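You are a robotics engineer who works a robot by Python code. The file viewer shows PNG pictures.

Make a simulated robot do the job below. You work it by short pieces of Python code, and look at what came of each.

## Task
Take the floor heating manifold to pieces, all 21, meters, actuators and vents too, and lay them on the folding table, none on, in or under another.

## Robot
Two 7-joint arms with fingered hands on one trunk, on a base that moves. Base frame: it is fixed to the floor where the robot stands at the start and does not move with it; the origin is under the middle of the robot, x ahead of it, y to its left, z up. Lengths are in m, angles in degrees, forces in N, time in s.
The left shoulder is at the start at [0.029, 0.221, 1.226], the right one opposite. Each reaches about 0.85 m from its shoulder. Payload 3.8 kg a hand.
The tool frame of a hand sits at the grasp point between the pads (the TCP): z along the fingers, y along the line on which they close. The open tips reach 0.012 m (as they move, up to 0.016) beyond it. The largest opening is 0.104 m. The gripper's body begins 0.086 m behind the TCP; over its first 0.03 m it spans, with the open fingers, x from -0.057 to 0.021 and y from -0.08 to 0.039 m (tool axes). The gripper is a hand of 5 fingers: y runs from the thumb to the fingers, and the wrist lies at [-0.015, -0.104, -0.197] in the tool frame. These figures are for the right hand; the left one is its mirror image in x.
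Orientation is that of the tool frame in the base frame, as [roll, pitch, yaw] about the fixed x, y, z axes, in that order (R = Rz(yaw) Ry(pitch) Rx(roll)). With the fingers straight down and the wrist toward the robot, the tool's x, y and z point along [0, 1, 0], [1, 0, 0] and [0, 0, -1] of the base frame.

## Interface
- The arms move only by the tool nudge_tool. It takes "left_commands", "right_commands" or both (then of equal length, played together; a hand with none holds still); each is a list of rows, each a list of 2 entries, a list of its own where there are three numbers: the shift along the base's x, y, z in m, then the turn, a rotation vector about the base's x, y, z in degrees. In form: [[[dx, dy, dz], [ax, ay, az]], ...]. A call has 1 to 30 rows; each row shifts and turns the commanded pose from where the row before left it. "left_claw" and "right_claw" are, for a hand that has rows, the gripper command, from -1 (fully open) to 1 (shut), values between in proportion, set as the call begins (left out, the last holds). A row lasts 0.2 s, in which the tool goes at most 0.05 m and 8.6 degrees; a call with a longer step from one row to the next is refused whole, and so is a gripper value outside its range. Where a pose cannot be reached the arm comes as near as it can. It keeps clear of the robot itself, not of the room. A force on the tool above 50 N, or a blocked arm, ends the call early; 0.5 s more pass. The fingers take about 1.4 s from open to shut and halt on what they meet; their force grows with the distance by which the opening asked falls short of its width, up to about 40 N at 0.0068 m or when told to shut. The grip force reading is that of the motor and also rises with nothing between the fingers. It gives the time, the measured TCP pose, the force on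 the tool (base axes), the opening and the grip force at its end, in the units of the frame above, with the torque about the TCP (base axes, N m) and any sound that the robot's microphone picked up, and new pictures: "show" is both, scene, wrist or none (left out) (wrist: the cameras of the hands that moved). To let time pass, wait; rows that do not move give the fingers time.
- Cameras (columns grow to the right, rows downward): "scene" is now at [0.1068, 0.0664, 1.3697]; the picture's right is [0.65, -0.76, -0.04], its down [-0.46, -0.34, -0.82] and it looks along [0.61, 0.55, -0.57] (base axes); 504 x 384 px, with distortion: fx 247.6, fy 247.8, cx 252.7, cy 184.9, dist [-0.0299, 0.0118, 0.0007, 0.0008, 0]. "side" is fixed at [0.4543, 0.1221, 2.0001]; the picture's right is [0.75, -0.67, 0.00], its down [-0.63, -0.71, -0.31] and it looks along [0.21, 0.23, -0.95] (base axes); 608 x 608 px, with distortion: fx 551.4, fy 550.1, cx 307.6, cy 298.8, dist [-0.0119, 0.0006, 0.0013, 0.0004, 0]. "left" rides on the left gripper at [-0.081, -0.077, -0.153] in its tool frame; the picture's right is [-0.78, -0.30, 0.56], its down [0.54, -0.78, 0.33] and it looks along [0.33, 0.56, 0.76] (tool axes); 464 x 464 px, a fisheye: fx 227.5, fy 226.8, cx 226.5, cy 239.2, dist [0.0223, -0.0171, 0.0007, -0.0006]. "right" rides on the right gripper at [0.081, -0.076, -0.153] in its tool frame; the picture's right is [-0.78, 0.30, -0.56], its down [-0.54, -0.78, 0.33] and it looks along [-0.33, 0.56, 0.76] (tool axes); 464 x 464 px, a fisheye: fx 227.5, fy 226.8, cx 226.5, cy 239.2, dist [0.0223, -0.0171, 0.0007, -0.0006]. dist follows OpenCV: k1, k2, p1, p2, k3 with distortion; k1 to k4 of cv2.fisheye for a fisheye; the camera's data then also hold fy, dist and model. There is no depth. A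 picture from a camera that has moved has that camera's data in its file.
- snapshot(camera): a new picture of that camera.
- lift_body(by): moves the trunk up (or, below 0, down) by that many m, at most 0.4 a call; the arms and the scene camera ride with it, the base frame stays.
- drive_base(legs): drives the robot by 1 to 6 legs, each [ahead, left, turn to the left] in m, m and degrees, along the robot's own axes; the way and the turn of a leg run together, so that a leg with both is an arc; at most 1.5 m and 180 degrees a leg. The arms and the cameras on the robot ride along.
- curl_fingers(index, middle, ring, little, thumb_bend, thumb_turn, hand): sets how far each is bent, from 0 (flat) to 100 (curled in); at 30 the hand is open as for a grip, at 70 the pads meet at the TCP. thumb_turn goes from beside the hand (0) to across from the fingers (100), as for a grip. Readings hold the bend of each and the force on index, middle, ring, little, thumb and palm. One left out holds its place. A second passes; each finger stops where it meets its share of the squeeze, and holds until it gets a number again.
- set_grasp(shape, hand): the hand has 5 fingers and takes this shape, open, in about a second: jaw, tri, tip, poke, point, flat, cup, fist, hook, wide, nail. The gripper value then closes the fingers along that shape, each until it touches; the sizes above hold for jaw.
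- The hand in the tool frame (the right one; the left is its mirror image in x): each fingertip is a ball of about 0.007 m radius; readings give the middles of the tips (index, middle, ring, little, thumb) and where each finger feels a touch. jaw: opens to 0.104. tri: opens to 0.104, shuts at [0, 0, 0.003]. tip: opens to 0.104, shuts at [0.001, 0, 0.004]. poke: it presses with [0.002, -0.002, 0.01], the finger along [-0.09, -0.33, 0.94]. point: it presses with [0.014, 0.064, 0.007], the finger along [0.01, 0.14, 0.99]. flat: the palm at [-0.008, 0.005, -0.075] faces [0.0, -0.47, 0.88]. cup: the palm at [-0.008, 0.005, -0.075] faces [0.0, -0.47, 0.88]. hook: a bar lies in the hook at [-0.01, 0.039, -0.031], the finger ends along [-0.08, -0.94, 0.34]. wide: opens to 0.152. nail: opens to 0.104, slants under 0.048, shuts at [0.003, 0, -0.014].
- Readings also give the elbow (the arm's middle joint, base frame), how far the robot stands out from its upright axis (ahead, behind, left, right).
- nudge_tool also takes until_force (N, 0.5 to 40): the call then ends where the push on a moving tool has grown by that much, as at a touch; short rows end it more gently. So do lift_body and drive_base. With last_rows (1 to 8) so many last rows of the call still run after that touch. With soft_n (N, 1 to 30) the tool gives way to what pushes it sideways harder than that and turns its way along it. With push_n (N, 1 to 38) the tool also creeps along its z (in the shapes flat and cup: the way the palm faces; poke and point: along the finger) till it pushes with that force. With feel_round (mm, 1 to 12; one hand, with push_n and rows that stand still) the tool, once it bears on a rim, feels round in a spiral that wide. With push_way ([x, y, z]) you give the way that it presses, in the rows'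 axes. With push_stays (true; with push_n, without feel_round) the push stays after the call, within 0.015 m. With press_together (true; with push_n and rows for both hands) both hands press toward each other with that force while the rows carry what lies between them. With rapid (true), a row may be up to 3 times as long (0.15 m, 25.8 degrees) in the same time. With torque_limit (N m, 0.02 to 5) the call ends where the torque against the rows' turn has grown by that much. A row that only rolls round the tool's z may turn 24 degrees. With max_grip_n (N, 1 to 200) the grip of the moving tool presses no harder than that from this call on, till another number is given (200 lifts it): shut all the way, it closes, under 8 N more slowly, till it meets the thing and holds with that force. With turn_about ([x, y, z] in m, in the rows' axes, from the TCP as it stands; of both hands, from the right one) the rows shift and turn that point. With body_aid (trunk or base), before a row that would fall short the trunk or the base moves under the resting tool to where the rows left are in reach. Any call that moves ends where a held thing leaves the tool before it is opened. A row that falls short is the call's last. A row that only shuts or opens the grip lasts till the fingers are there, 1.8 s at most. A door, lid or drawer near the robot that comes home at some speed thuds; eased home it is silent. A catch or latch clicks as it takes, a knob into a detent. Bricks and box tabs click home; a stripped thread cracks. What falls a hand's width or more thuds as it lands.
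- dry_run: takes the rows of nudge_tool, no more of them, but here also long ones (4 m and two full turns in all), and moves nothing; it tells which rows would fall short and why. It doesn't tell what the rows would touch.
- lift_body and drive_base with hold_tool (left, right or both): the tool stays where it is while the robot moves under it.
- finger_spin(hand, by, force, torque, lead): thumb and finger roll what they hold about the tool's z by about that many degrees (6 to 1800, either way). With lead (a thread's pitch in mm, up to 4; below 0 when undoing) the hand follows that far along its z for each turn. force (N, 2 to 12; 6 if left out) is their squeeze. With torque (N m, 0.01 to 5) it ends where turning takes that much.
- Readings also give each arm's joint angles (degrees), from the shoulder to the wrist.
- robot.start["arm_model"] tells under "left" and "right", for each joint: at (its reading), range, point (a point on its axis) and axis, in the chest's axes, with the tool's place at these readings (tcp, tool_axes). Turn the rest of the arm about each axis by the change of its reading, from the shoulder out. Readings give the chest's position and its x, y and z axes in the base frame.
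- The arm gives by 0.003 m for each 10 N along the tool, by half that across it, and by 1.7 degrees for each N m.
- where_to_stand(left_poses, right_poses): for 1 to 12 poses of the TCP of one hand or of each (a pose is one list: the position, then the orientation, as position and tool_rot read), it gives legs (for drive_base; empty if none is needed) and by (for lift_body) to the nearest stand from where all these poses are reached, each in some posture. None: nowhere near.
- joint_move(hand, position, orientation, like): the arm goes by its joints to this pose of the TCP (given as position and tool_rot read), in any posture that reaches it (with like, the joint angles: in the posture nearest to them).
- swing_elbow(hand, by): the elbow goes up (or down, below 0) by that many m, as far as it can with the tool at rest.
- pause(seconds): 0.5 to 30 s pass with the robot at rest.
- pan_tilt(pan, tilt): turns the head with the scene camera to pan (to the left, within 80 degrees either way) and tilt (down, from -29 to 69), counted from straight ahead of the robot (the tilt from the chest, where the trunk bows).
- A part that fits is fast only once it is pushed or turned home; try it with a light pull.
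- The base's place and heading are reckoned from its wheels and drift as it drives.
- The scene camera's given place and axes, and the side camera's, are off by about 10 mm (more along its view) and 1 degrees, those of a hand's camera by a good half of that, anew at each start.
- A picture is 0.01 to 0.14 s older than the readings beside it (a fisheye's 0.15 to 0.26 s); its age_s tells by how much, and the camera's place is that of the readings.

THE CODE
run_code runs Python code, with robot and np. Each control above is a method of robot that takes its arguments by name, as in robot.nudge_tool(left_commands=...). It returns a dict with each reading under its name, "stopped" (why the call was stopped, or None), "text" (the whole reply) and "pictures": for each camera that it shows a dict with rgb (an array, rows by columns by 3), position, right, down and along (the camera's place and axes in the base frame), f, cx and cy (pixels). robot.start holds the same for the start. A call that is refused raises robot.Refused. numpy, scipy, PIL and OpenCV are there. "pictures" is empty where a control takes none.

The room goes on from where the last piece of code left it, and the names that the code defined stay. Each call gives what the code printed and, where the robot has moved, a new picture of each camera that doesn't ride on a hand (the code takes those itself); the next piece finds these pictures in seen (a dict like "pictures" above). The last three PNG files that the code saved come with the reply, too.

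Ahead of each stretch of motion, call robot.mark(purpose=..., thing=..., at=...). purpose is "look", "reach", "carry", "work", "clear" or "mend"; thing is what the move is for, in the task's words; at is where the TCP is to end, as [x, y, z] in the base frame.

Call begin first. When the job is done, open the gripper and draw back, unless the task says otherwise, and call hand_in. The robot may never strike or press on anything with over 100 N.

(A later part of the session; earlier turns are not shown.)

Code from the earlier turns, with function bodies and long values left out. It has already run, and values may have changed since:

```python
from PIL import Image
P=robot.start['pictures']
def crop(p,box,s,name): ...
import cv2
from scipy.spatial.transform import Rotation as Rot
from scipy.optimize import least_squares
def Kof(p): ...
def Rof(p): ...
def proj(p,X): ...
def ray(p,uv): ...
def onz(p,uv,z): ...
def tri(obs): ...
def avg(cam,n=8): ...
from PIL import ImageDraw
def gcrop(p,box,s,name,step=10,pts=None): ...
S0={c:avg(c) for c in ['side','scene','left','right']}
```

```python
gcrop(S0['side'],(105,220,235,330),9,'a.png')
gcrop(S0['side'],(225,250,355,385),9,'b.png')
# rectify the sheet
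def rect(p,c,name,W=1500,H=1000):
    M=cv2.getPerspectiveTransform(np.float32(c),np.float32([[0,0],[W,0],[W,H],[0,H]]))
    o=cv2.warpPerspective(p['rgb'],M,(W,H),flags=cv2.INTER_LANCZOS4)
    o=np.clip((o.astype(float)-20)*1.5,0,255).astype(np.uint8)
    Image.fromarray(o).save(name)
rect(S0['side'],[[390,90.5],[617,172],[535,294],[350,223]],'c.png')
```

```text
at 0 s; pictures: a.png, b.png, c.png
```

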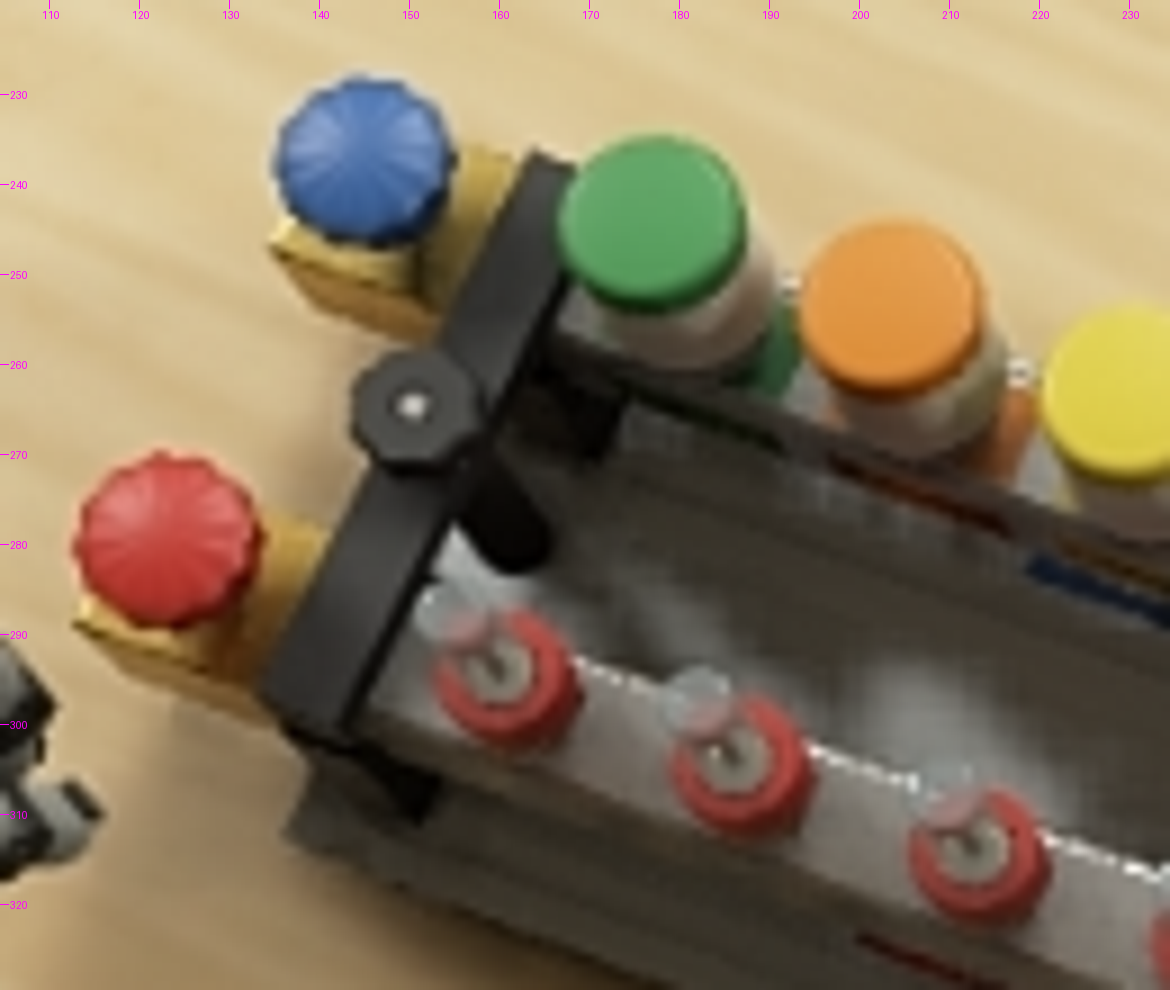

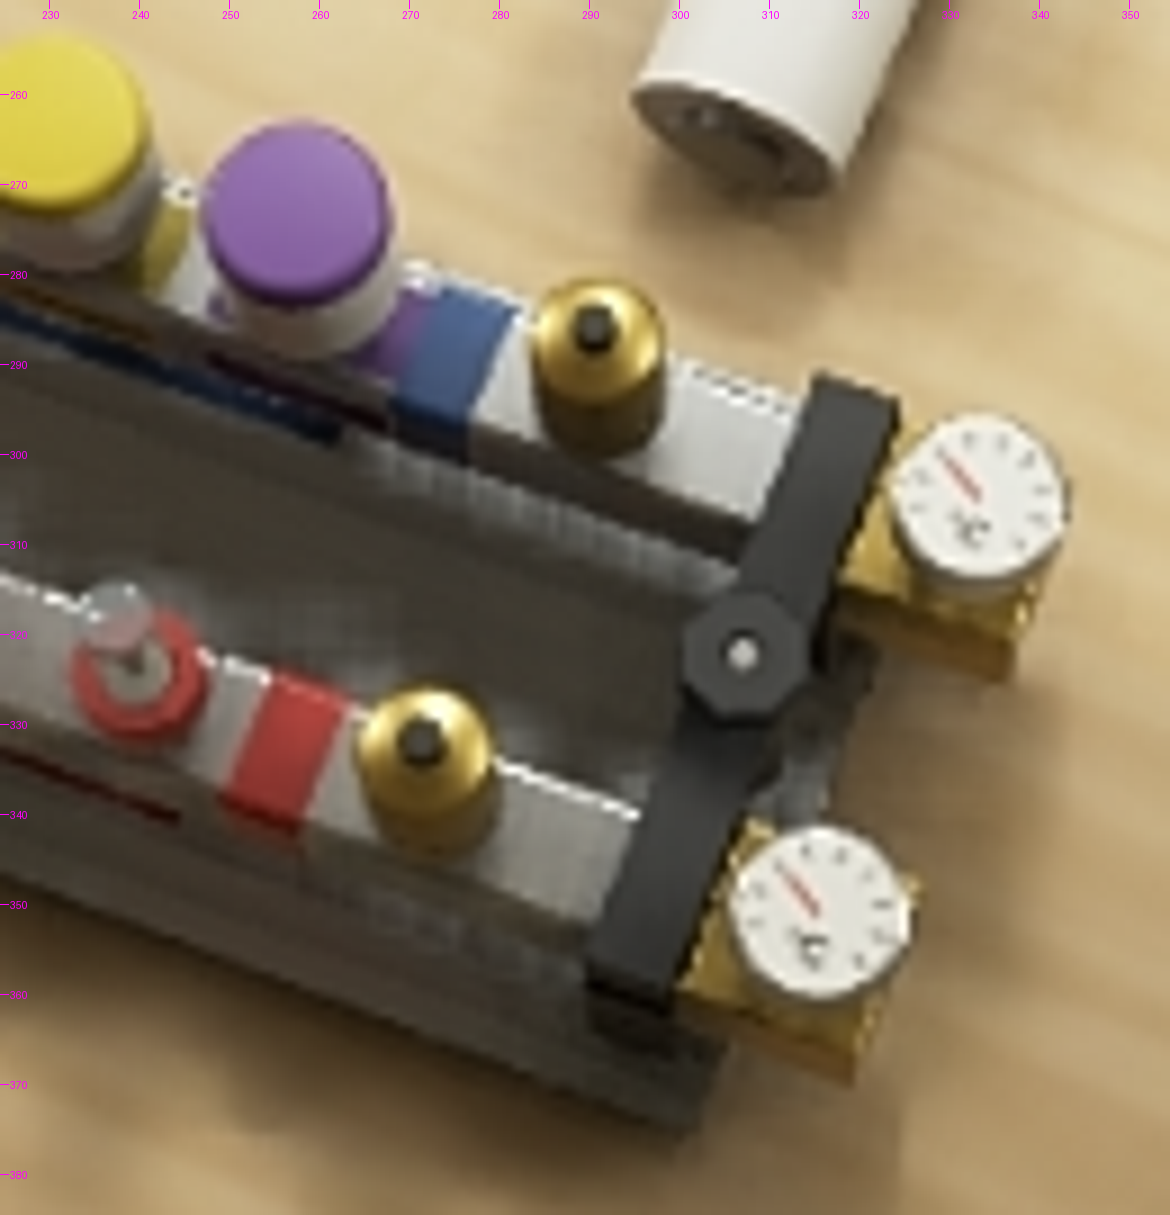

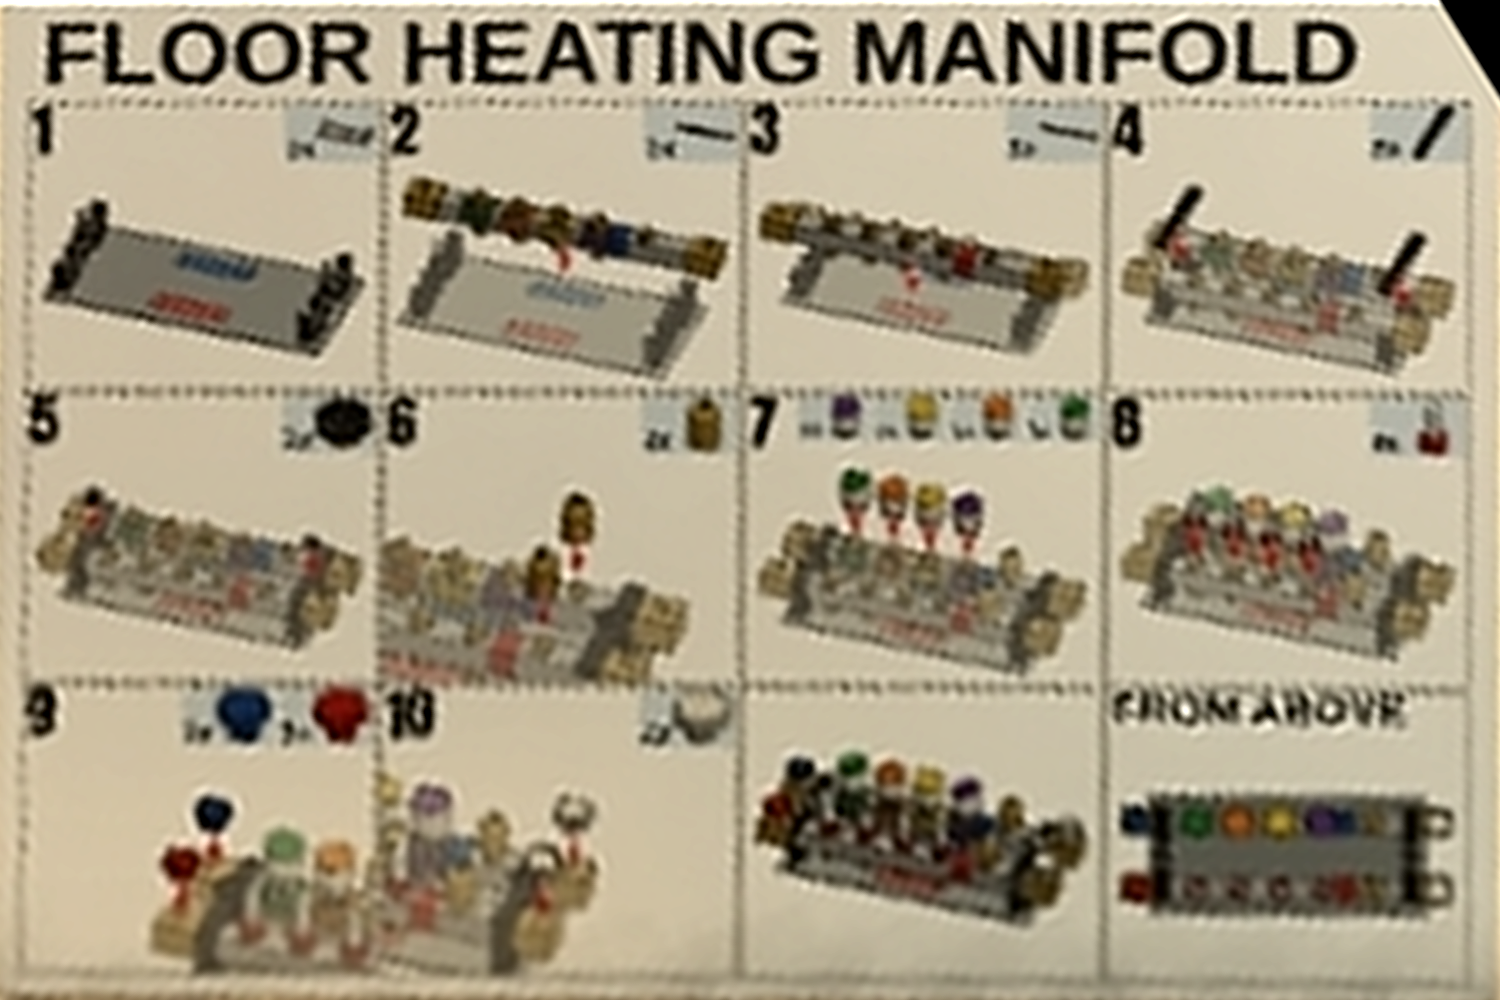

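```python
def px(box,s,X,Y): return np.array([box[0]+X/s-.5,box[1]+Y/s-.5])
sa=lambda X,Y:px((105,220),9,X,Y); sb=lambda X,Y:px((225,250),9,X,Y)
le=lambda X,Y:px((180,120),6,X,Y); ri=lambda X,Y:px((0,50),8,X,Y); sc=lambda X,Y:px((165,130),7,X,Y)
OB={
'blue':dict(side=sa(364,158),left=le(116,910),scene=sc(219,182)),
'red':dict(side=sa(167,538),left=le(264,1058),scene=sc(130,286)),
'nutL':dict(side=sa(413,405),left=le(243,905)),
'nutR':dict(side=sb(742,654),left=le(717,187),right=ri(739,520),scene=sc(996,314)),
'green':dict(side=sa(651,217),scene=sc(368,138),left=le(176,725)),
'orange':dict(side=sa(891,300),scene=sc(485,145),left=le(262,596)),
'yellow':dict(side=sb(55,121),scene=sc(606,152),left=le(345,471)),
'purple':dict(side=sb(296,205),scene=sc(732,162),left=le(427,349),right=ri(377,212)),
'ventB':dict(side=sb(594,325),scene=sc(884,184),left=le(527,216),right=ri(620,264)),
'ventF':dict(side=sb(421,737),scene=sc(862,304),left=le(735,287),right=ri(466,517)),
'thB':dict(side=sb(978,496),scene=sc(1086,249),left=le(660,96),right=ri(924,416)),
'thF':dict(side=sb(820,911),scene=sc(1084,373),left=le(862,143),right=ri(831,676)),
'm1':dict(side=sa(497,668),left=le(400,881)),
'm2':dict(side=sa(733,759),left=le(491,748)),
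'm3':dict(side=sa(972,850),left=le(579,615)),
'm4':dict(side=sb(133,669),left=le(663,482),right=ri(198,603)),
'plFR':dict(side=sb(693,1135),left=le(970,347),right=ri(686,1042),scene=sc(1016,618)),
'plFL':dict(side=sa(283,835),left=le(480,1107),scene=sc(168,517)),
'speck':dict(side=np.array([292,180.6]),left=le(160,398),right=ri(567,99)),
'rollhole':dict(side=np.array([341.5,182]),left=le(215,203),right=ri(863,57)),
'sheetBL':dict(side=np.array([350,223.3]),left=le(366,195),right=ri(900,240),scene=sc(1003,190)),
}
for k,o in OB.items():
    X,e=tri([(S0[c],uv) for c,uv in o.items()]); print(k,X,e)
def adj(p,x):
    q=dict(p); R=Rot.from_rotvec(x[3:]).as_matrix(); q['position']=p['position']+x[:3]
    for a in ['right','down','along']: q[a]=R@p[a]
    return q
cams=['side','scene','left','right']; keys=list(OB)
X0=np.array([tri([(S0[c],uv) for c,uv in OB[k].items()])[0] for k in keys])
def res(x):
    C={c:adj(S0[c],x[6*i:6*i+6]) for i,c in enumerate(cams)}; X=x[24:].reshape(-1,3); r=[]
    for k,Xk in zip(keys,X):
        for c,uv in OB[k].items(): r+=list((proj(C[c],Xk)[0]-uv)/0.4)
    for i,c in enumerate(cams):
        s=1 if i<2 else .55
        r+=list(x[6*i:6*i+3]/(0.007*s))+list(x[6*i+3:6*i+6]/(np.radians(.6)*s))
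    return np.array(r)
so=least_squares(res,np.r_[np.zeros(24),X0.ravel()]); x=so.x
print(so.cost, x[:24].reshape(4,6)*[1000,1000,1000,57.3,57.3,57.3])
PT=dict(zip(keys,x[24:].reshape(-1,3)))
for k in keys: print(k,PT[k])
C0={c:adj(S0[c],x[6*i:6*i+6]) for i,c in enumerate(cams)}
```

```text
blue [0.5171 0.6782 0.9988] [array([0.1, 0.2]), array([-0.3, -0.6]), array([-0.4,  0.3])]
red [0.4317 0.6333 1.0004] [array([-0. ,  0.3]), array([-0.5, -1.7]), array([-1. ,  0.6])]
nutL [0.4904 0.627  0.992 ] [array([0.2, 0.2]), array([-0.2,  0.1])]
nutR [0.6355 0.3339 1.0011] [array([-2.3,  1.1]), array([-1.5,  1.6]), array([1.6, 1. ]), array([ 1.7, -1.1])]
green [0.5532 0.6108 1.0265] [array([0.2, 0.1]), array([-0.3,  0.2]), array([-0.2, -0.4])]
orange [0.5786 0.5602 1.0276] [array([0.1, 0.6]), array([0.3, 0.1]), array([-0.8,  0.2])]
yellow [0.6031 0.5099 1.0291] [array([-0.5,  0.6]), array([0.7, 0.1]), array([-0.8,  0.3])]
purple [0.6243 0.4606 1.0348] [array([-2.3,  1.3]), array([ 0.2, -1.3]), array([-1.5,  0.6]), array([2.4, 1.8])]
ventB [0.6542 0.4012 1.0305] [array([-2.4,  1.1]), array([ 1.2, -1.4]), array([-1.6,  1.2]), array([1.7, 1.9])]
ventF [0.5694 0.3579 1.0292] [array([-2.7,  1.5]), array([ 0.6, -0.9]), array([-2.3,  0.2]), array([2.5, 2. ])]
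thB [0.6941 0.3257 1.0055] [array([-2.5,  1.3]), array([ 1.9, -1. ]), array([-1.9,  1.4]), array([1.4, 1.1])]
thF [0.6086 0.2816 1.0069] [array([-3. ,  1.5]), array([ 2.1, -0.5]), array([-2.2,  1.2]), array([1.9, 0.4])]
m1 [0.4675 0.5674 0.987 ] [array([0.3, 0.5]), array([-0.5,  0.1])]
m2 [0.4926 0.5162 0.9887] [array([0.3, 0.6]), array([-0.6,  0.1])]
m3 [0.5178 0.4658 0.9899] [array([0.3, 0.7]), array([-0.7,  0.1])]
m4 [0.538  0.4159 1.0002] [array([-2.4,  1.4]), array([-1.2,  0.2]), array([ 2.8, -0.5])]
plFR [0.569  0.2789 0.9136] [array([-3.3,  0.9]), array([-1.6,  0.3]), array([ 1.9, -0.6]), array([1.6, 0.5])]
plFL [0.4065 0.6018 0.9088] [array([0.1, 0.8]), array([-0.9, -1.2]), array([-0.8,  0.5])]
speck [0.8452 0.6198 0.9162] [array([-2. ,  0.4]), array([-0.9, -0.2]), array([1.4, 0.6])]
rollhole [0.9105 0.5297 0.9509] [array([-1.6,  0.5]), array([-0.9,  0.1]), array([1.5, 0.5])]
sheetBL [0.8712 0.4594 0.9138] [array([-2.4, -0.2]), array([-0.3,  1.1]), array([1.4, 1. ]), array([ 1., -1.])]
28.321017863074648 [[ -8.6583  -1.8194  -7.9574   0.3132  -0.0424  -0.0254]
 [-13.4918  -9.2524  14.526   -0.0353  -0.1524   0.0489]
 [  3.3006   1.7109   1.019    0.0792   0.2292   0.041 ]
 [  3.3999   1.6383  -3.006   -0.2158  -0.1249   0.0476]]
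blue [0.5083 0.6718 1.0123]
red [0.4248 0.6289 1.0124]
nutL [0.4819 0.6194 1.0099]
nutR [0.6302 0.3329 1.0077]
green [0.5436 0.6055 1.0396]
orange [0.5691 0.5562 1.0401]
yellow [0.594  0.5069 1.0405]
purple [0.6191 0.4587 1.0409]
ventB [0.6484 0.3995 1.0371]
ventF [0.5654 0.3571 1.035 ]
thB [0.6879 0.3247 1.0123]
thF [0.6042 0.2812 1.0126]
m1 [0.4595 0.5617 1.0054]
m2 [0.4844 0.5128 1.0049]
m3 [0.5094 0.4644 1.0042]
m4 [0.535  0.4158 1.0024]
plFR [0.5659 0.2787 0.918 ]
plFL [0.4008 0.6003 0.9183]
speck [0.8387 0.6178 0.9195]
rollhole [0.9024 0.5284 0.9543]
sheetBL [0.8616 0.4563 0.9222]
at 0 s; pictures: none, as the robot has not moved
```

```python
TH=np.radians(27.2); U=np.array([np.cos(TH),np.sin(TH),0]); V=np.array([-np.sin(TH),np.cos(TH),0]); Z=np.array([0,0,1.])
RT=np.c_[U,V,Z]
def toT(X): return np.array(X)@RT
def frT(X): return np.array(X,float)@RT.T
for k in keys: print(k,toT(PT[k]))
def ortho(p,name,z=0.918,u=(0.3,1.4),v=(-0.8,1.1),res=0.0013,grid=0.1,marks=()):
    us=np.arange(u[1],u[0],-res); vs=np.arange(v[1],v[0],-res)
    G=np.stack(np.meshgrid(us,vs,indexing='ij'),-1).reshape(-1,2)
    X=frT(np.c_[G,np.full(len(G),z)]); uv=proj(p,X).reshape(len(us),len(vs),2).astype(np.float32)
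    bad=(((X-p['position'])@np.array(p['along']))<0.02).reshape(len(us),len(vs)); uv[bad]=-10
    o=cv2.remap(p['rgb'],uv[...,0],uv[...,1],cv2.INTER_CUBIC); im=Image.fromarray(o); d=ImageDraw.Draw(im,'RGBA')
    for a in np.arange(np.ceil(u[0]/grid)*grid,u[1],grid):
        y=(u[1]-a)/res; d.line([(0,y),(im.width,y)],fill=(255,0,255,70)); d.text((2,y),'%.2f'%a,fill=(255,0,255))
    for a in np.arange(np.ceil(v[0]/grid)*grid,v[1],grid):
        x=(v[1]-a)/res; d.line([(x,0),(x,im.height)],fill=(255,0,255,70)); d.text((x,2),'%.2f'%a,fill=(255,0,255))
    for a,b in marks:
        x=(v[1]-b)/res;y=(u[1]-a)/res; d.ellipse([x-4,y-4,x+4,y+4],outline=(0,255,255))
    im.save(name)
ortho(C0['side'],'a.png'); ortho(C0['left'],'b.png',v=(-1.0,1.4),res=0.0017); ortho(C0['right'],'c.png',v=(-1.3,0.6))
```

```text
blue [0.7592 0.3652 1.0123]
red [0.6653 0.3652 1.0124]
nutL [0.7117 0.3307 1.0099]
nutR [0.7127 0.008  1.0077]
green [0.7602 0.29   1.0396]
orange [0.7604 0.2346 1.0401]
yellow [0.76   0.1794 1.0405]
purple [0.7603 0.125  1.0409]
ventB [0.7593 0.0589 1.0371]
ventF [0.6661 0.0592 1.035 ]
thB [ 0.7603 -0.0256  1.0123]
thF [ 0.6659 -0.0261  1.0126]
m1 [0.6654 0.2895 1.0054]
m2 [0.6652 0.2347 1.0049]
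m3 [0.6654 0.1802 1.0042]
m4 [0.6659 0.1253 1.0024]
plFR [ 0.6307 -0.0108  0.918 ]
plFL [0.6309 0.3507 0.9183]
speck [1.0284 0.1661 0.9195]
rollhole [1.0442 0.0575 0.9543]
sheetBL [0.9749 0.012  0.9222]
at 0 s; pictures: a.png, b.png, c.png
```

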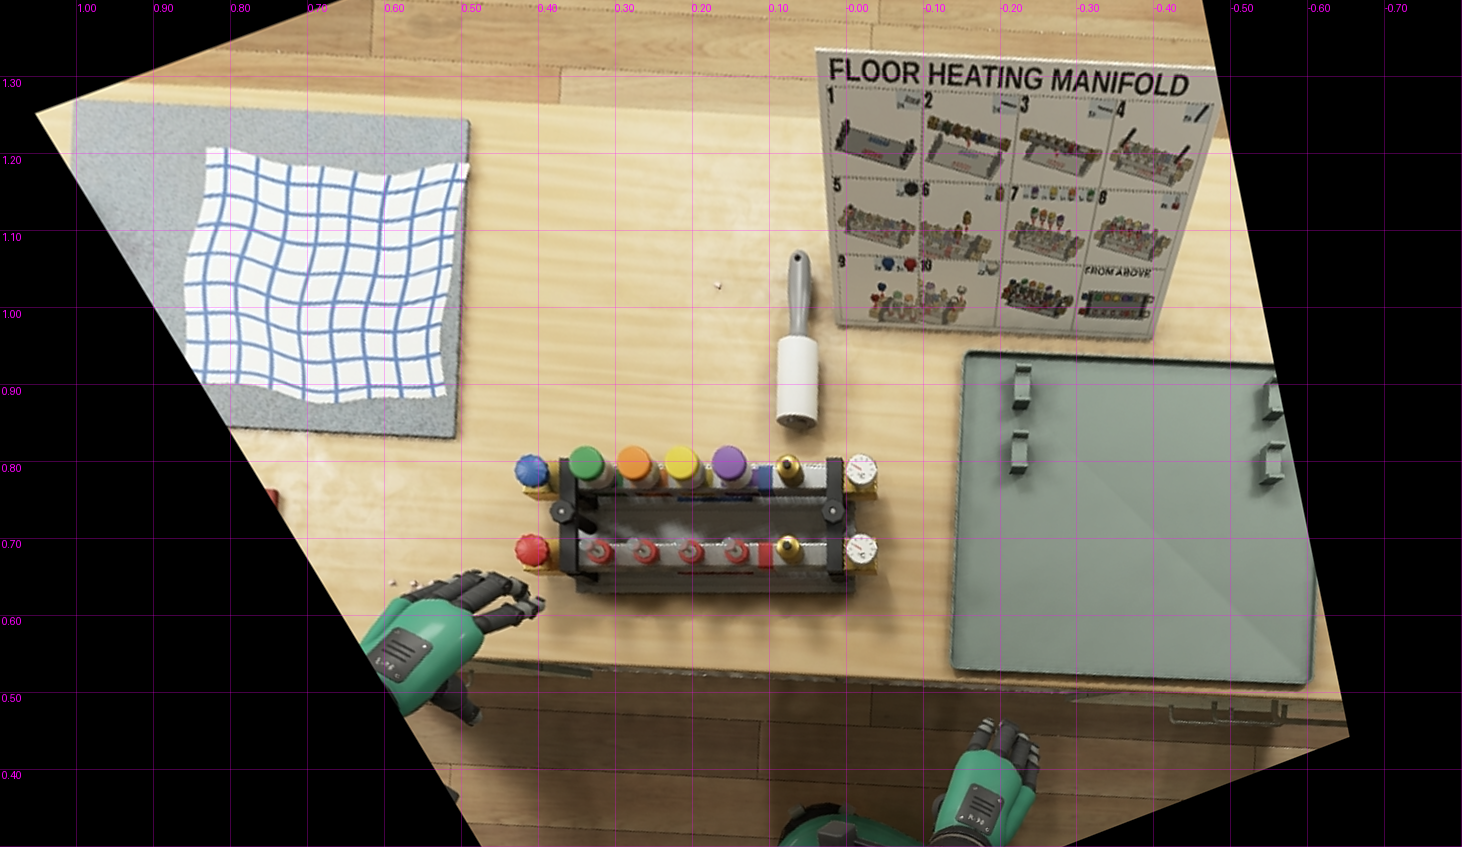

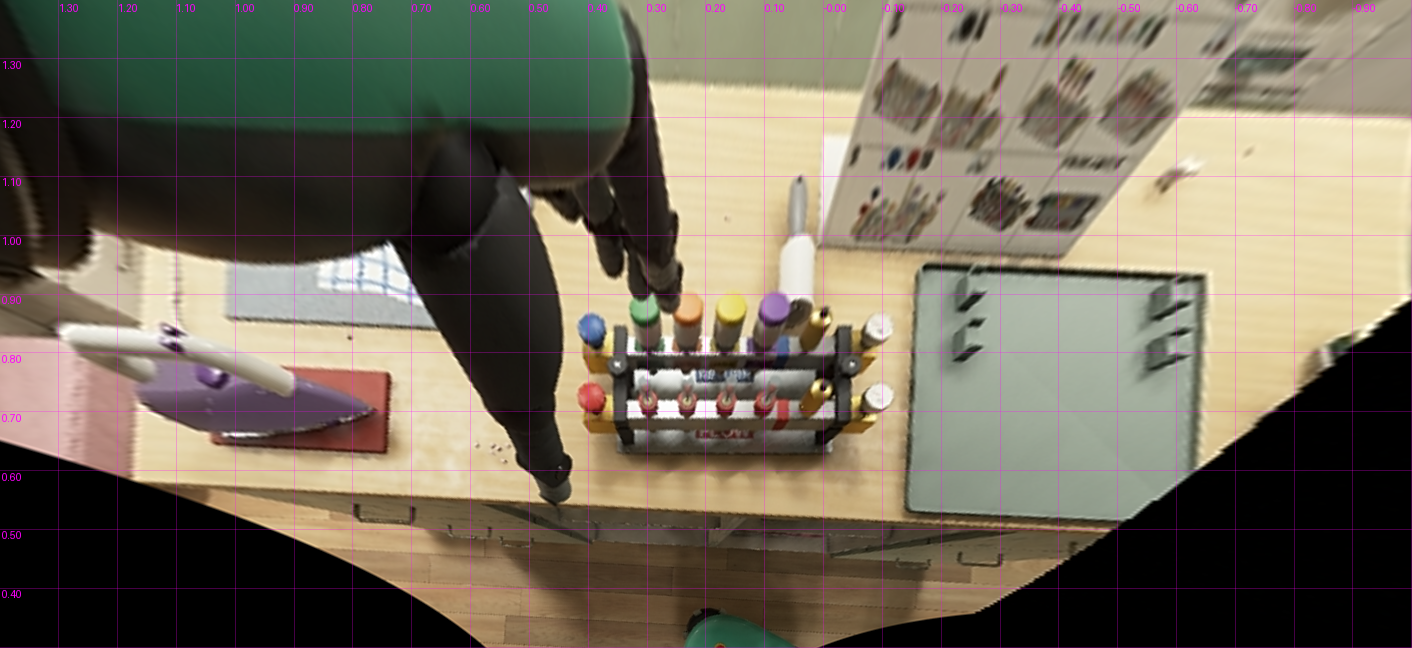

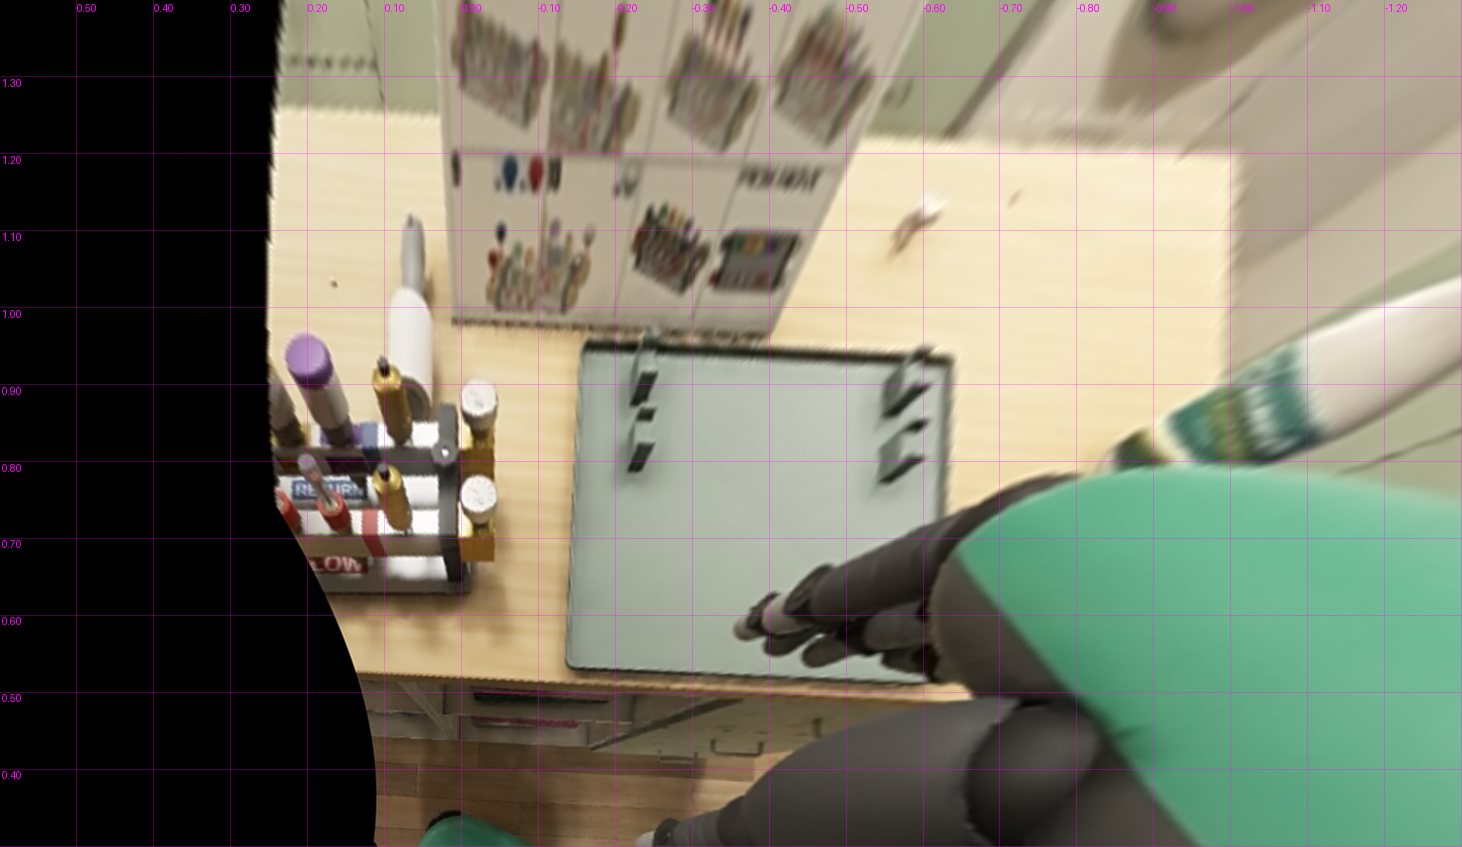

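```python
AM=robot.start['arm_model']
def fk(h,q,allp=False):
    m=AM[h]; R=np.eye(3); t=np.zeros(3); pts=[]
    for i in range(7):
        a=np.array(m['axis'][i]);a=a/np.linalg.norm(a);p=np.array(m['point'][i]); pts.append(R@p+t)
        Ri=Rot.from_rotvec(a*np.radians(q[i]-m['at'][i])).as_matrix(); ti=p-Ri@p
        t=R@ti+t; R=R@Ri
    o=(R@np.array(m['tcp'])+t, R@np.array(m['tool_axes']).T)
    return o+(pts,) if allp else o
def ik(h,p,R,q0,w=0.02):
    rg=np.array(AM[h]['range'],float); mid=rg.mean(1); hw=(rg[:,1]-rg[:,0])/2
    def f(q):
        a,b=fk(h,q); return np.r_[(a-p)*100,Rot.from_matrix(b@R.T).as_rotvec()*30,w*10*((q-mid)/hw)**5]
    s=least_squares(f,np.clip(q0,rg[:,0]+1,rg[:,1]-1),bounds=(rg[:,0],rg[:,1]),x_scale=30,max_nfev=60)
    e=f(s.x); return s.x,np.linalg.norm(e[:3])*10,np.min(np.minimum(s.x-rg[:,0],rg[:,1]-s.x))
RD=np.array([[0,1,0],[1,0,0],[0,0,-1.]]).T
def Rz(a): return Rot.from_euler('z',a,degrees=True).as_matrix()
CA=np.array(robot.start['chest axes']).T
q0={'left':np.array([30,50,56,100,83,-90,6.]),'right':np.array([30,50,-56,100,-83,90,-6.])}
for cz in [1.229,1.33]:
  print('chest z',cz)
  for h,pts in [('left',[(0.47,0.2,1.0),(0.57,0.2,1.1),(0.47,0.0,1.0),(0.57,0.0,1.1),(0.4,0.45,0.94),(0.6,0.45,0.94),(0.7,0.1,0.94),(0.7,0.1,1.12),(0.39,0,0.94)]),('right',[(0.47,-0.2,1.0),(0.39,-0.25,0.94),(0.7,-0.25,0.94)])]:
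    for p in pts:
        o=[]
        for yaw in [0,30,60]:
            yw=-yaw if h=='left' else yaw
            q,e,mg=ik(h,CA.T@(np.array(p)-[-0.009,0,cz]),CA.T@Rz(yw)@RD,q0[h]); o.append('%d: e%.0f m%.0f %s'%(yw,e,mg,np.round(q).astype(int)))
        print(h,p,' | '.join(o))
```

```text
chest z 1.229
left (0.47, 0.2, 1.0) 0: e0 m18 [ 41  55 -37 126  41 -86  50] | -30: e0 m23 [ 35  58 -28 121  61 -74  13] | -60: e0 m35 [ 43  58 -34 109  85 -73 -24]
left (0.57, 0.2, 1.1) 0: e0 m36 [ 88  52 -71 101  62 -79  48] | -30: e0 m43 [ 81  53 -62  95  78 -72   9] | -60: e0 m38 [ 81  48 -59  81  96 -77 -30]
left (0.47, 0.0, 1.0) 0: e0 m31 [ 94  29 -95 113  51 -83  88] | -30: e0 m30 [ 81  37 -82 114  54 -69  49] | -60: e0 m35 [ 52  27 -46 106  59 -80  -3]
left (0.57, 0.0, 1.1) 0: e0 m35 [102  22 -88  88  63 -80  68] | -30: e0 m47 [ 96  28 -81  88  72 -68  33] | -60: e0 m48 [ 91  27 -75  78  91 -67 -10]
left (0.4, 0.45, 0.94) 0: e0 m26 [-20  48  33 118  56 -71   2] | -30: e0 m38 [-20  57  32 106  82 -71 -34] | -60: e0 m40 [-12  72  18  92 106 -75 -67]
left (0.6, 0.45, 0.94) 0: e0 m50 [ 41  50 -19  74  53 -65  -1] | -30: e0 m45 [ 52  49 -26  56  76 -70 -43] | -60: e4 m9 [ 78  35 -32  11  77 -85 -91]
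left (0.7, 0.1, 0.94) 0: e0 m39 [ 77  16 -73  53  47 -60  41] | -30: e0 m40 [ 76  17 -68  45  70 -53  -6] | -60: e9 m9 [ 83   3 -67  11  98 -62 -63]
left (0.7, 0.1, 1.12) 0: e0 m40 [ 99  17 -83  53  67 -70  38] | -30: e0 m41 [ 96  18 -74  45  82 -66  -4] | -60: e9 m9 [ 99   3 -65  11  96 -76 -54]
left (0.39, 0, 0.94) 0: e0 m14 [   9   -4  -39  125  -22 -101   29] | -30: e0 m17 [ 38  31 -55 127  27 -86  38] | -60: e0 m22 [ 34  30 -44 122  47 -79   0]
right (0.47, -0.2, 1.0) 0: e0 m18 [  93   67  -95  126 -127   68 -113] | 30: e0 m23 [-37 123  27 121  84 -29  31] | 60: e0 m17 [ 81  69 -81 109 -80  55 155]
right (0.39, -0.25, 0.94) 0: e0 m5 [  61   86  -77  139 -140   61 -113] | 30: e0 m11 [-16 108  -4 133  64 -26  33] | 60: e0 m22 [ 27  85 -37 122 -82  48 146]
right (0.7, -0.25, 0.94) 0: e0 m24 [  91   34 -102   57 -104   44 -148] | 30: e0 m21 [  92   30 -107   42  -60   43  151] | 60: e17 m9 [ 83  17 -68  11 -75  69 105]
chest z 1.33
left (0.47, 0.2, 1.0) 0: e0 m23 [ 11  26 -14 121  14 -84  24] | -30: e0 m28 [ 16  43 -18 116  46 -70   1] | -60: e0 m40 [ 26  48 -25 104  73 -70 -33]
left (0.57, 0.2, 1.1) 0: e0 m34 [ 55  44 -46 102  41 -81  41] | -30: e0 m46 [ 58  49 -47  96  65 -69   5] | -60: e0 m44 [ 65  47 -52  82  89 -71 -35]
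left (0.47, 0.0, 1.0) 0: e0 m23 [ 38  17 -54 108   8 -92  56] | -30: e0 m35 [ 45  29 -58 109  31 -73  33] | -60: e0 m41 [ 37  23 -42 102  48 -74 -13]
left (0.57, 0.0, 1.1) 0: e0 m39 [ 88  23 -88  90  50 -76  71] | -30: e0 m44 [ 70  25 -65  89  51 -71  28] | -60: e0 m49 [ 77  26 -70  79  80 -62 -12]
left (0.4, 0.45, 0.94) 0: e0 m35 [-13  29  28 109  43 -68 -14] | -30: e0 m43 [-10  39  26  98  68 -72 -46] | -60: e0 m45 [ -4  63   3  84 100 -70 -76]
left (0.6, 0.45, 0.94) 0: e0 m52 [ 33  29   3  64  34 -62 -17] | -30: e0 m41 [ 48  40 -22  43  74 -62 -55] | -60: e18 m9 [ 68  33 -31  11  81 -76 -97]
left (0.7, 0.1, 0.94) 0: e0 m32 [ 70   9 -75  38  44 -47  39] | -30: e0 m22 [ 71   7 -68  24  76 -41 -21] | -60: e25 m9 [ 75   3 -74  11 108 -52 -69]
left (0.7, 0.1, 1.12) 0: e0 m42 [ 86  19 -77  56  55 -65  41] | -30: e0 m42 [ 84  19 -70  49  74 -60  -3] | -60: e5 m9 [ 91   3 -68  11  99 -69 -58]
left (0.39, 0, 0.94) 0: e0 m28 [  6   7 -43 116 -18 -86  41] | -30: e0 m26 [  8  16 -38 118   7 -75  14] | -60: e0 m31 [ 19  25 -41 113  38 -70 -12]
right (0.47, -0.2, 1.0) 0: e0 m21 [  80   64  -98  121 -143   60 -107] | 30: e0 m29 [ 41  64 -53 115  56 -52  18] | 60: e0 m23 [  34   56  -38  104 -100   62  149]
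right (0.39, -0.25, 0.94) 0: e0 m5 [  25   76  -56  129 -159   55 -110] | 30: e0 m21 [  2  75 -28 123  50 -39  17] | 60: e0 m31 [ 45  79 -71 113 -85  35 140]
right (0.7, -0.25, 0.94) 0: e0 m22 [  80   27 -103   44 -103   34 -150] | 30: e1 m11 [ 75  15 -81  13 -70  44 132] | 60: e32 m9 [ 75  16 -71  11 -69  59  99]
at 0 s; pictures: none, as the robot has not moved
```

```python
LOG=[]
def Rtool(r,h): return Rot.from_euler('xyz',r[h+'_tool_rot'],degrees=True).as_matrix()
def brief(r,hs=('left','right')):
    s='t=%.1f stopped=%s'%(r['t'],r['stopped'])
    for h in hs:
        E=Rot.from_matrix(RT.T@Rtool(r,h)@RD.T).as_rotvec(degrees=True)
        s+='\n %s T=%s rot=%s F=%s M=%s w=%.4f g=%.1f ff=%s'%(h,toT(r[h+'_position']),np.round(E,1),np.round(toT(r[h+'_ft_force']),1),np.round(toT(r[h+'_torque']),2),r[h+'_gripper_width'],r[h+'_finger_force'],r[h+'_finger forces'])
    for l in r['text'].split('\n'):
        k=l.split(':')[0]
        if k not in robot.start: s+='\n * '+l
    print(s)
tgt=frT([0.205,0.19,0])[:2]-np.array([-0.0005,-0.0015]); dth=27.2-0.3
a=(Rz(-0.3-dth/2)[:2,:2]@tgt)/np.sinc(dth/2/180)
print(a,dth)
robot.mark(purpose='reach',thing='floor heating manifold',at=list(frT([0.205+0.428,0.19+0.053,1.157])))
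r=robot.drive_base(legs=[[float(a[0]),float(a[1]),dth]]); print(r['text'])
r=robot.pan_tilt(pan=0,tilt=42); brief(r); last=r
print(toT(list(r['robot x, y, heading'][:2])+[0]))
```

```text
[0.1575 0.236 ] 26.9
t: 2.4
left_position: [0.1648, 0.8493, 1.2411]
left_tool_rot: [-179.9, 0.1, 117.4]
left_ft_force: [-0.1, -0.2, 0.0]
left_torque: [-0.01, 0.02, 0.0]
left_gripper_width: 0.1036
left_finger_force: 0.0
left_shape: jaw
left_bend: [30.0, 30.0, 30.0, 30.0, 30.0, 97.0]
left_finger forces: [0.1, 0.0, 0.0, 0.0, 0.0, 0.0]
left_fingertips: [[-0.006, 0.0575, 0.0028], [0.0107, 0.0584, 0.0039], [0.0277, 0.0597, 0.0005], [0.0432, 0.0572, -0.0191], [0.0005, -0.0585, 0.0021]]
left_joint angles: [2.2, 73.8, 56.0, 109.4, 83.0, -109.3, 6.1]
left_elbow: [-0.1005, 0.7304, 1.1685]
right_position: [0.448, 0.5039, 1.156]
right_tool_rot: [-180.0, 0.1, 117.5]
right_ft_force: [1.2, 0.9, 0.9]
right_torque: [0.0, -0.02, -0.04]
right_gripper_width: 0.1035
right_finger_force: 0.1
right_shape: jaw
right_bend: [30.0, 30.0, 30.0, 30.0, 30.0, 97.0]
right_finger forces: [0.0, 0.0, 0.0, 0.1, 0.1, 0.0]
right_fingertips: [[0.0067, 0.0582, 0.0035], [-0.0105, 0.0591, 0.0042], [-0.0283, 0.0589, -0.0008], [-0.0425, 0.0568, -0.0186], [0.0005, -0.0596, 0.0023]]
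right_joint angles: [99.9, 16.9, -74.0, 108.3, -116.8, 104.0, -96.2]
right_elbow: [0.4999, 0.1569, 1.2645]
trunk travel left (down, up): [-0.3, 0.156]
robot x, y, heading: [0.0932, 0.2588, 27.9]
stands out: [0.504, 0.365, 0.568, 0.34]
chest position: [0.0847, 0.256, 1.2286]
chest axes: [[0.8856, 0.4596, -0.0667], [-0.4608, 0.8875, -0.0016], [0.0585, 0.0321, 0.9978]]
head pan, tilt: [40.4, 32.0]
t=3.9 stopped=None
 left T=[0.534  0.6768 1.2415] rot=[ 0.  -0.   0.2] F=[ 0.4 -0.3  0.3] M=[0. 0. 0.] w=0.1036 g=0.3 ff=[0.0, 0.0, 0.0, 0.0, 0.1, 0.0]
 right T=[0.629  0.2417 1.1571] rot=[-0.   0.   0.3] F=[-0.5  0.1  0.1] M=[-0.02 -0.01 -0.05] w=0.1035 g=0.0 ff=[0.0, 0.0, 0.0, 0.0, 0.1, 0.0]
[0.201  0.1871 0.    ]
at 4 s; pictures: scene, side
```

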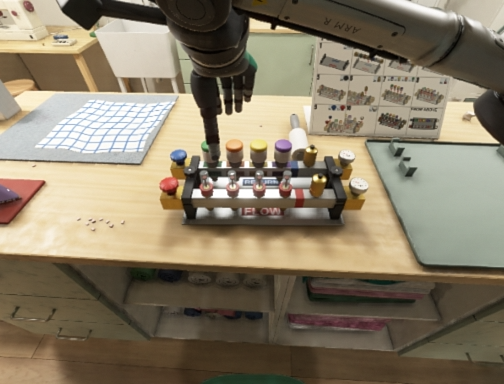

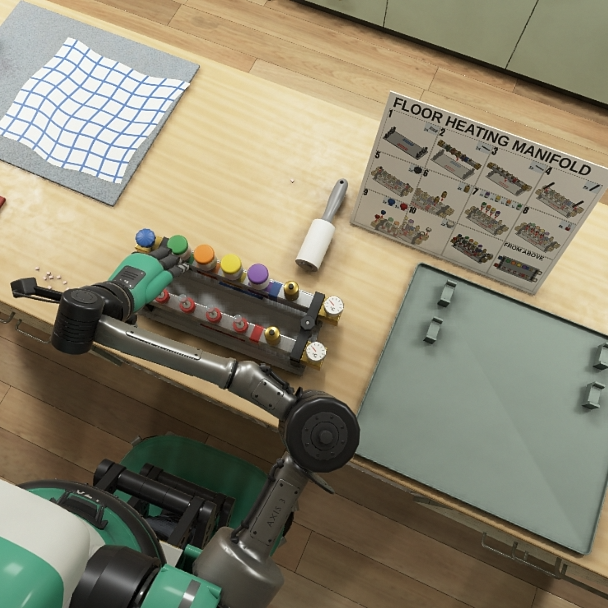

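```python
S1={c:avg(c,6) for c in ['side','scene','left','right']}
print(S1['side']['position'],S1['side']['along'])
allP=np.array([PT[k] for k in keys])
for c in ['left','right','scene']: print(c,np.round(proj(S1[c],allP)).astype(int).tolist())
gcrop(S1['left'],(0,0,464,464),2.4,'a.png',20,proj(S1['left'],allP))
gcrop(S1['right'],(0,0,464,464),2.4,'b.png',20,proj(S1['right'],allP))
gcrop(S1['scene'],(150,100,380,240),6,'c.png',10,proj(S1['scene'],allP))
```

```text
[0.4543 0.1221 2.0001] [ 0.207   0.2324 -0.9503]
left [[369, 130], [400, 156], [395, 136], [463, 87], [391, 106], [406, 96], [419, 88], [430, 81], [442, 75], [470, 95], [454, 74], [480, 93], [422, 141], [437, 131], [449, 122], [459, 114], [483, 127], [412, 190], [358, 81], [374, 60], [398, 70]]
right [[138, 185], [103, 230], [140, 220], [289, 312], [184, 203], [214, 223], [241, 242], [265, 259], [288, 278], [277, 325], [304, 297], [297, 340], [148, 261], [180, 281], [210, 297], [236, 312], [256, 353], [96, 272], [243, 183], [281, 197], [280, 228]]
scene [[173, 151], [162, 181], [185, 166], [339, 167], [205, 140], [231, 140], [257, 140], [283, 140], [313, 142], [321, 172], [349, 151], [363, 181], [201, 183], [229, 183], [257, 184], [285, 184], [346, 224], [176, 223], [260, 122], [294, 110], [310, 131]]
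at 4 s; pictures: a.png, b.png, c.png
```

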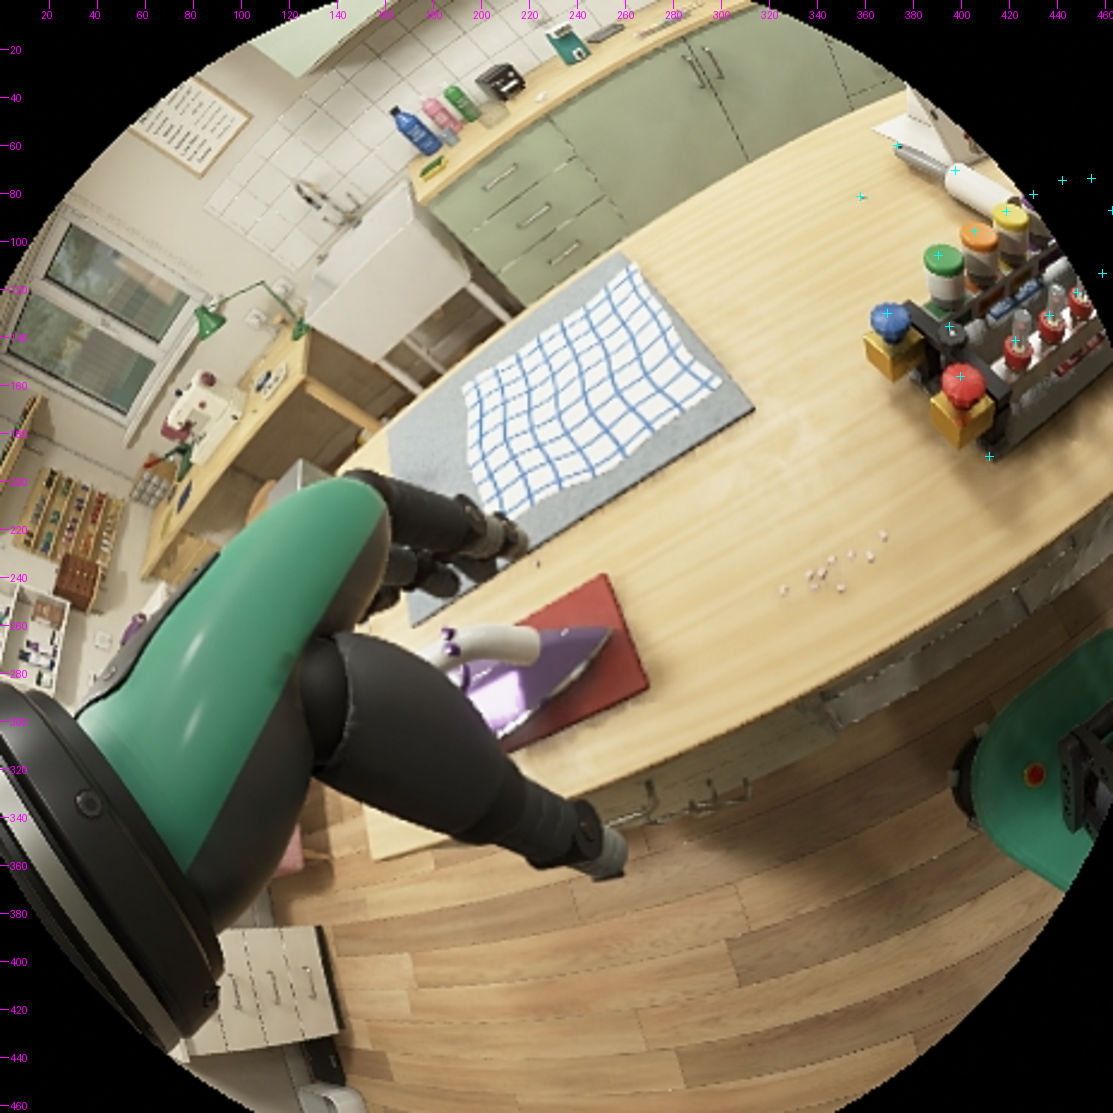

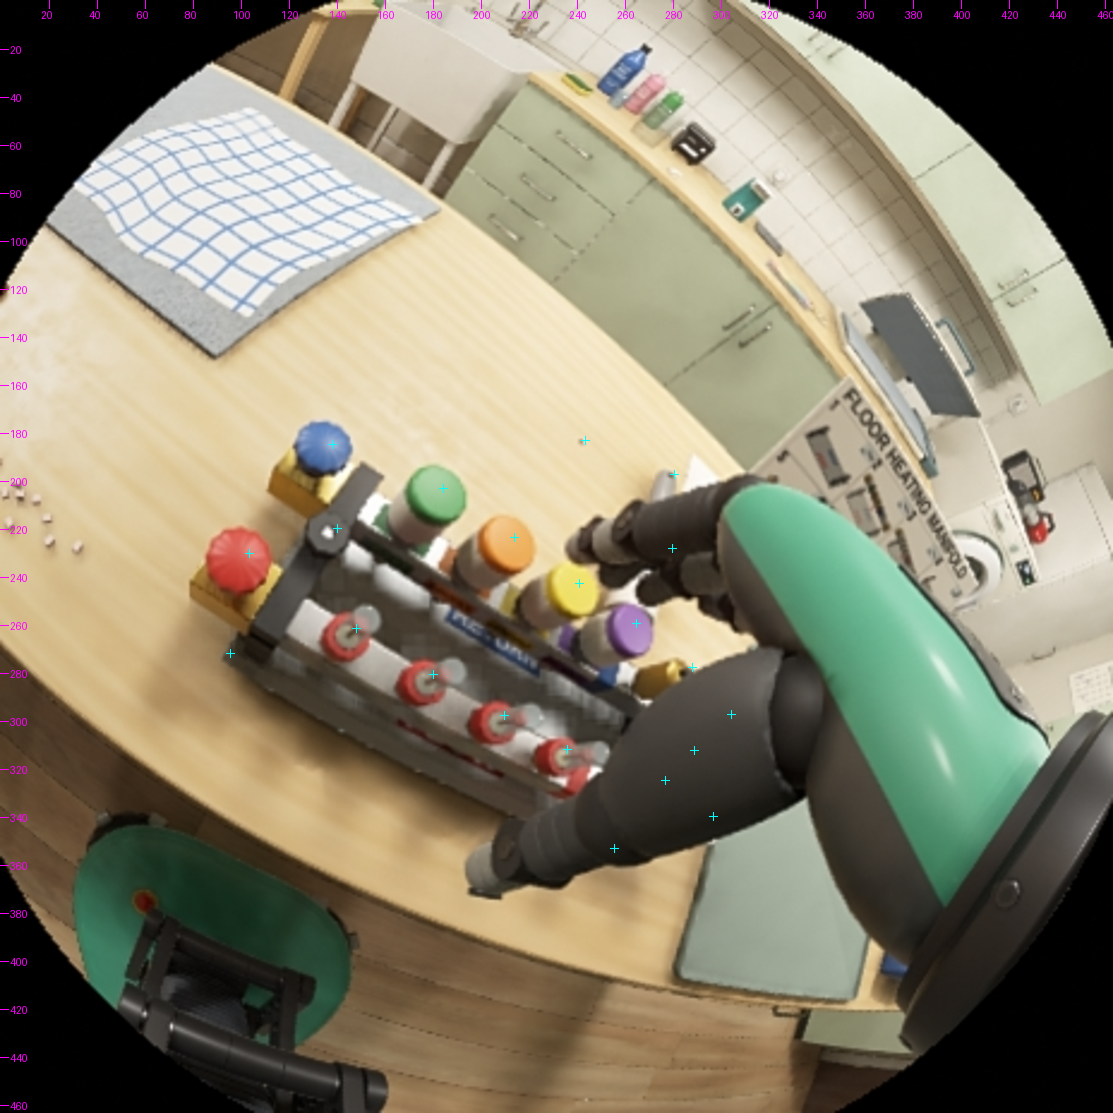

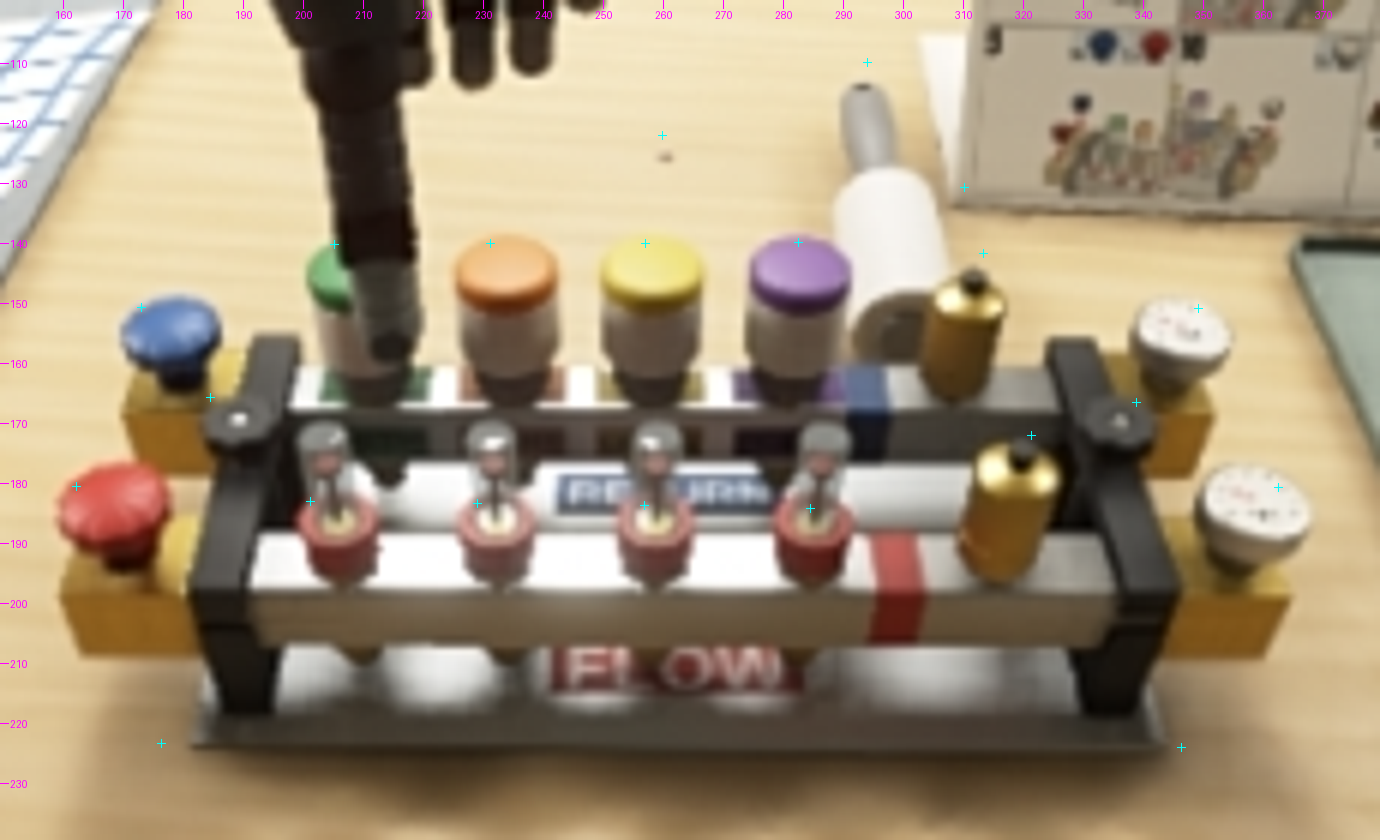

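```python
gcrop(S1['left'],(340,50,464,200),8,'a.png',10)
gcrop(S1['right'],(70,165,190,295),9,'b.png',10)
gcrop(S1['right'],(170,175,300,335),7,'c.png',10)
```

```text
at 4 s; pictures: a.png, b.png, c.png
```

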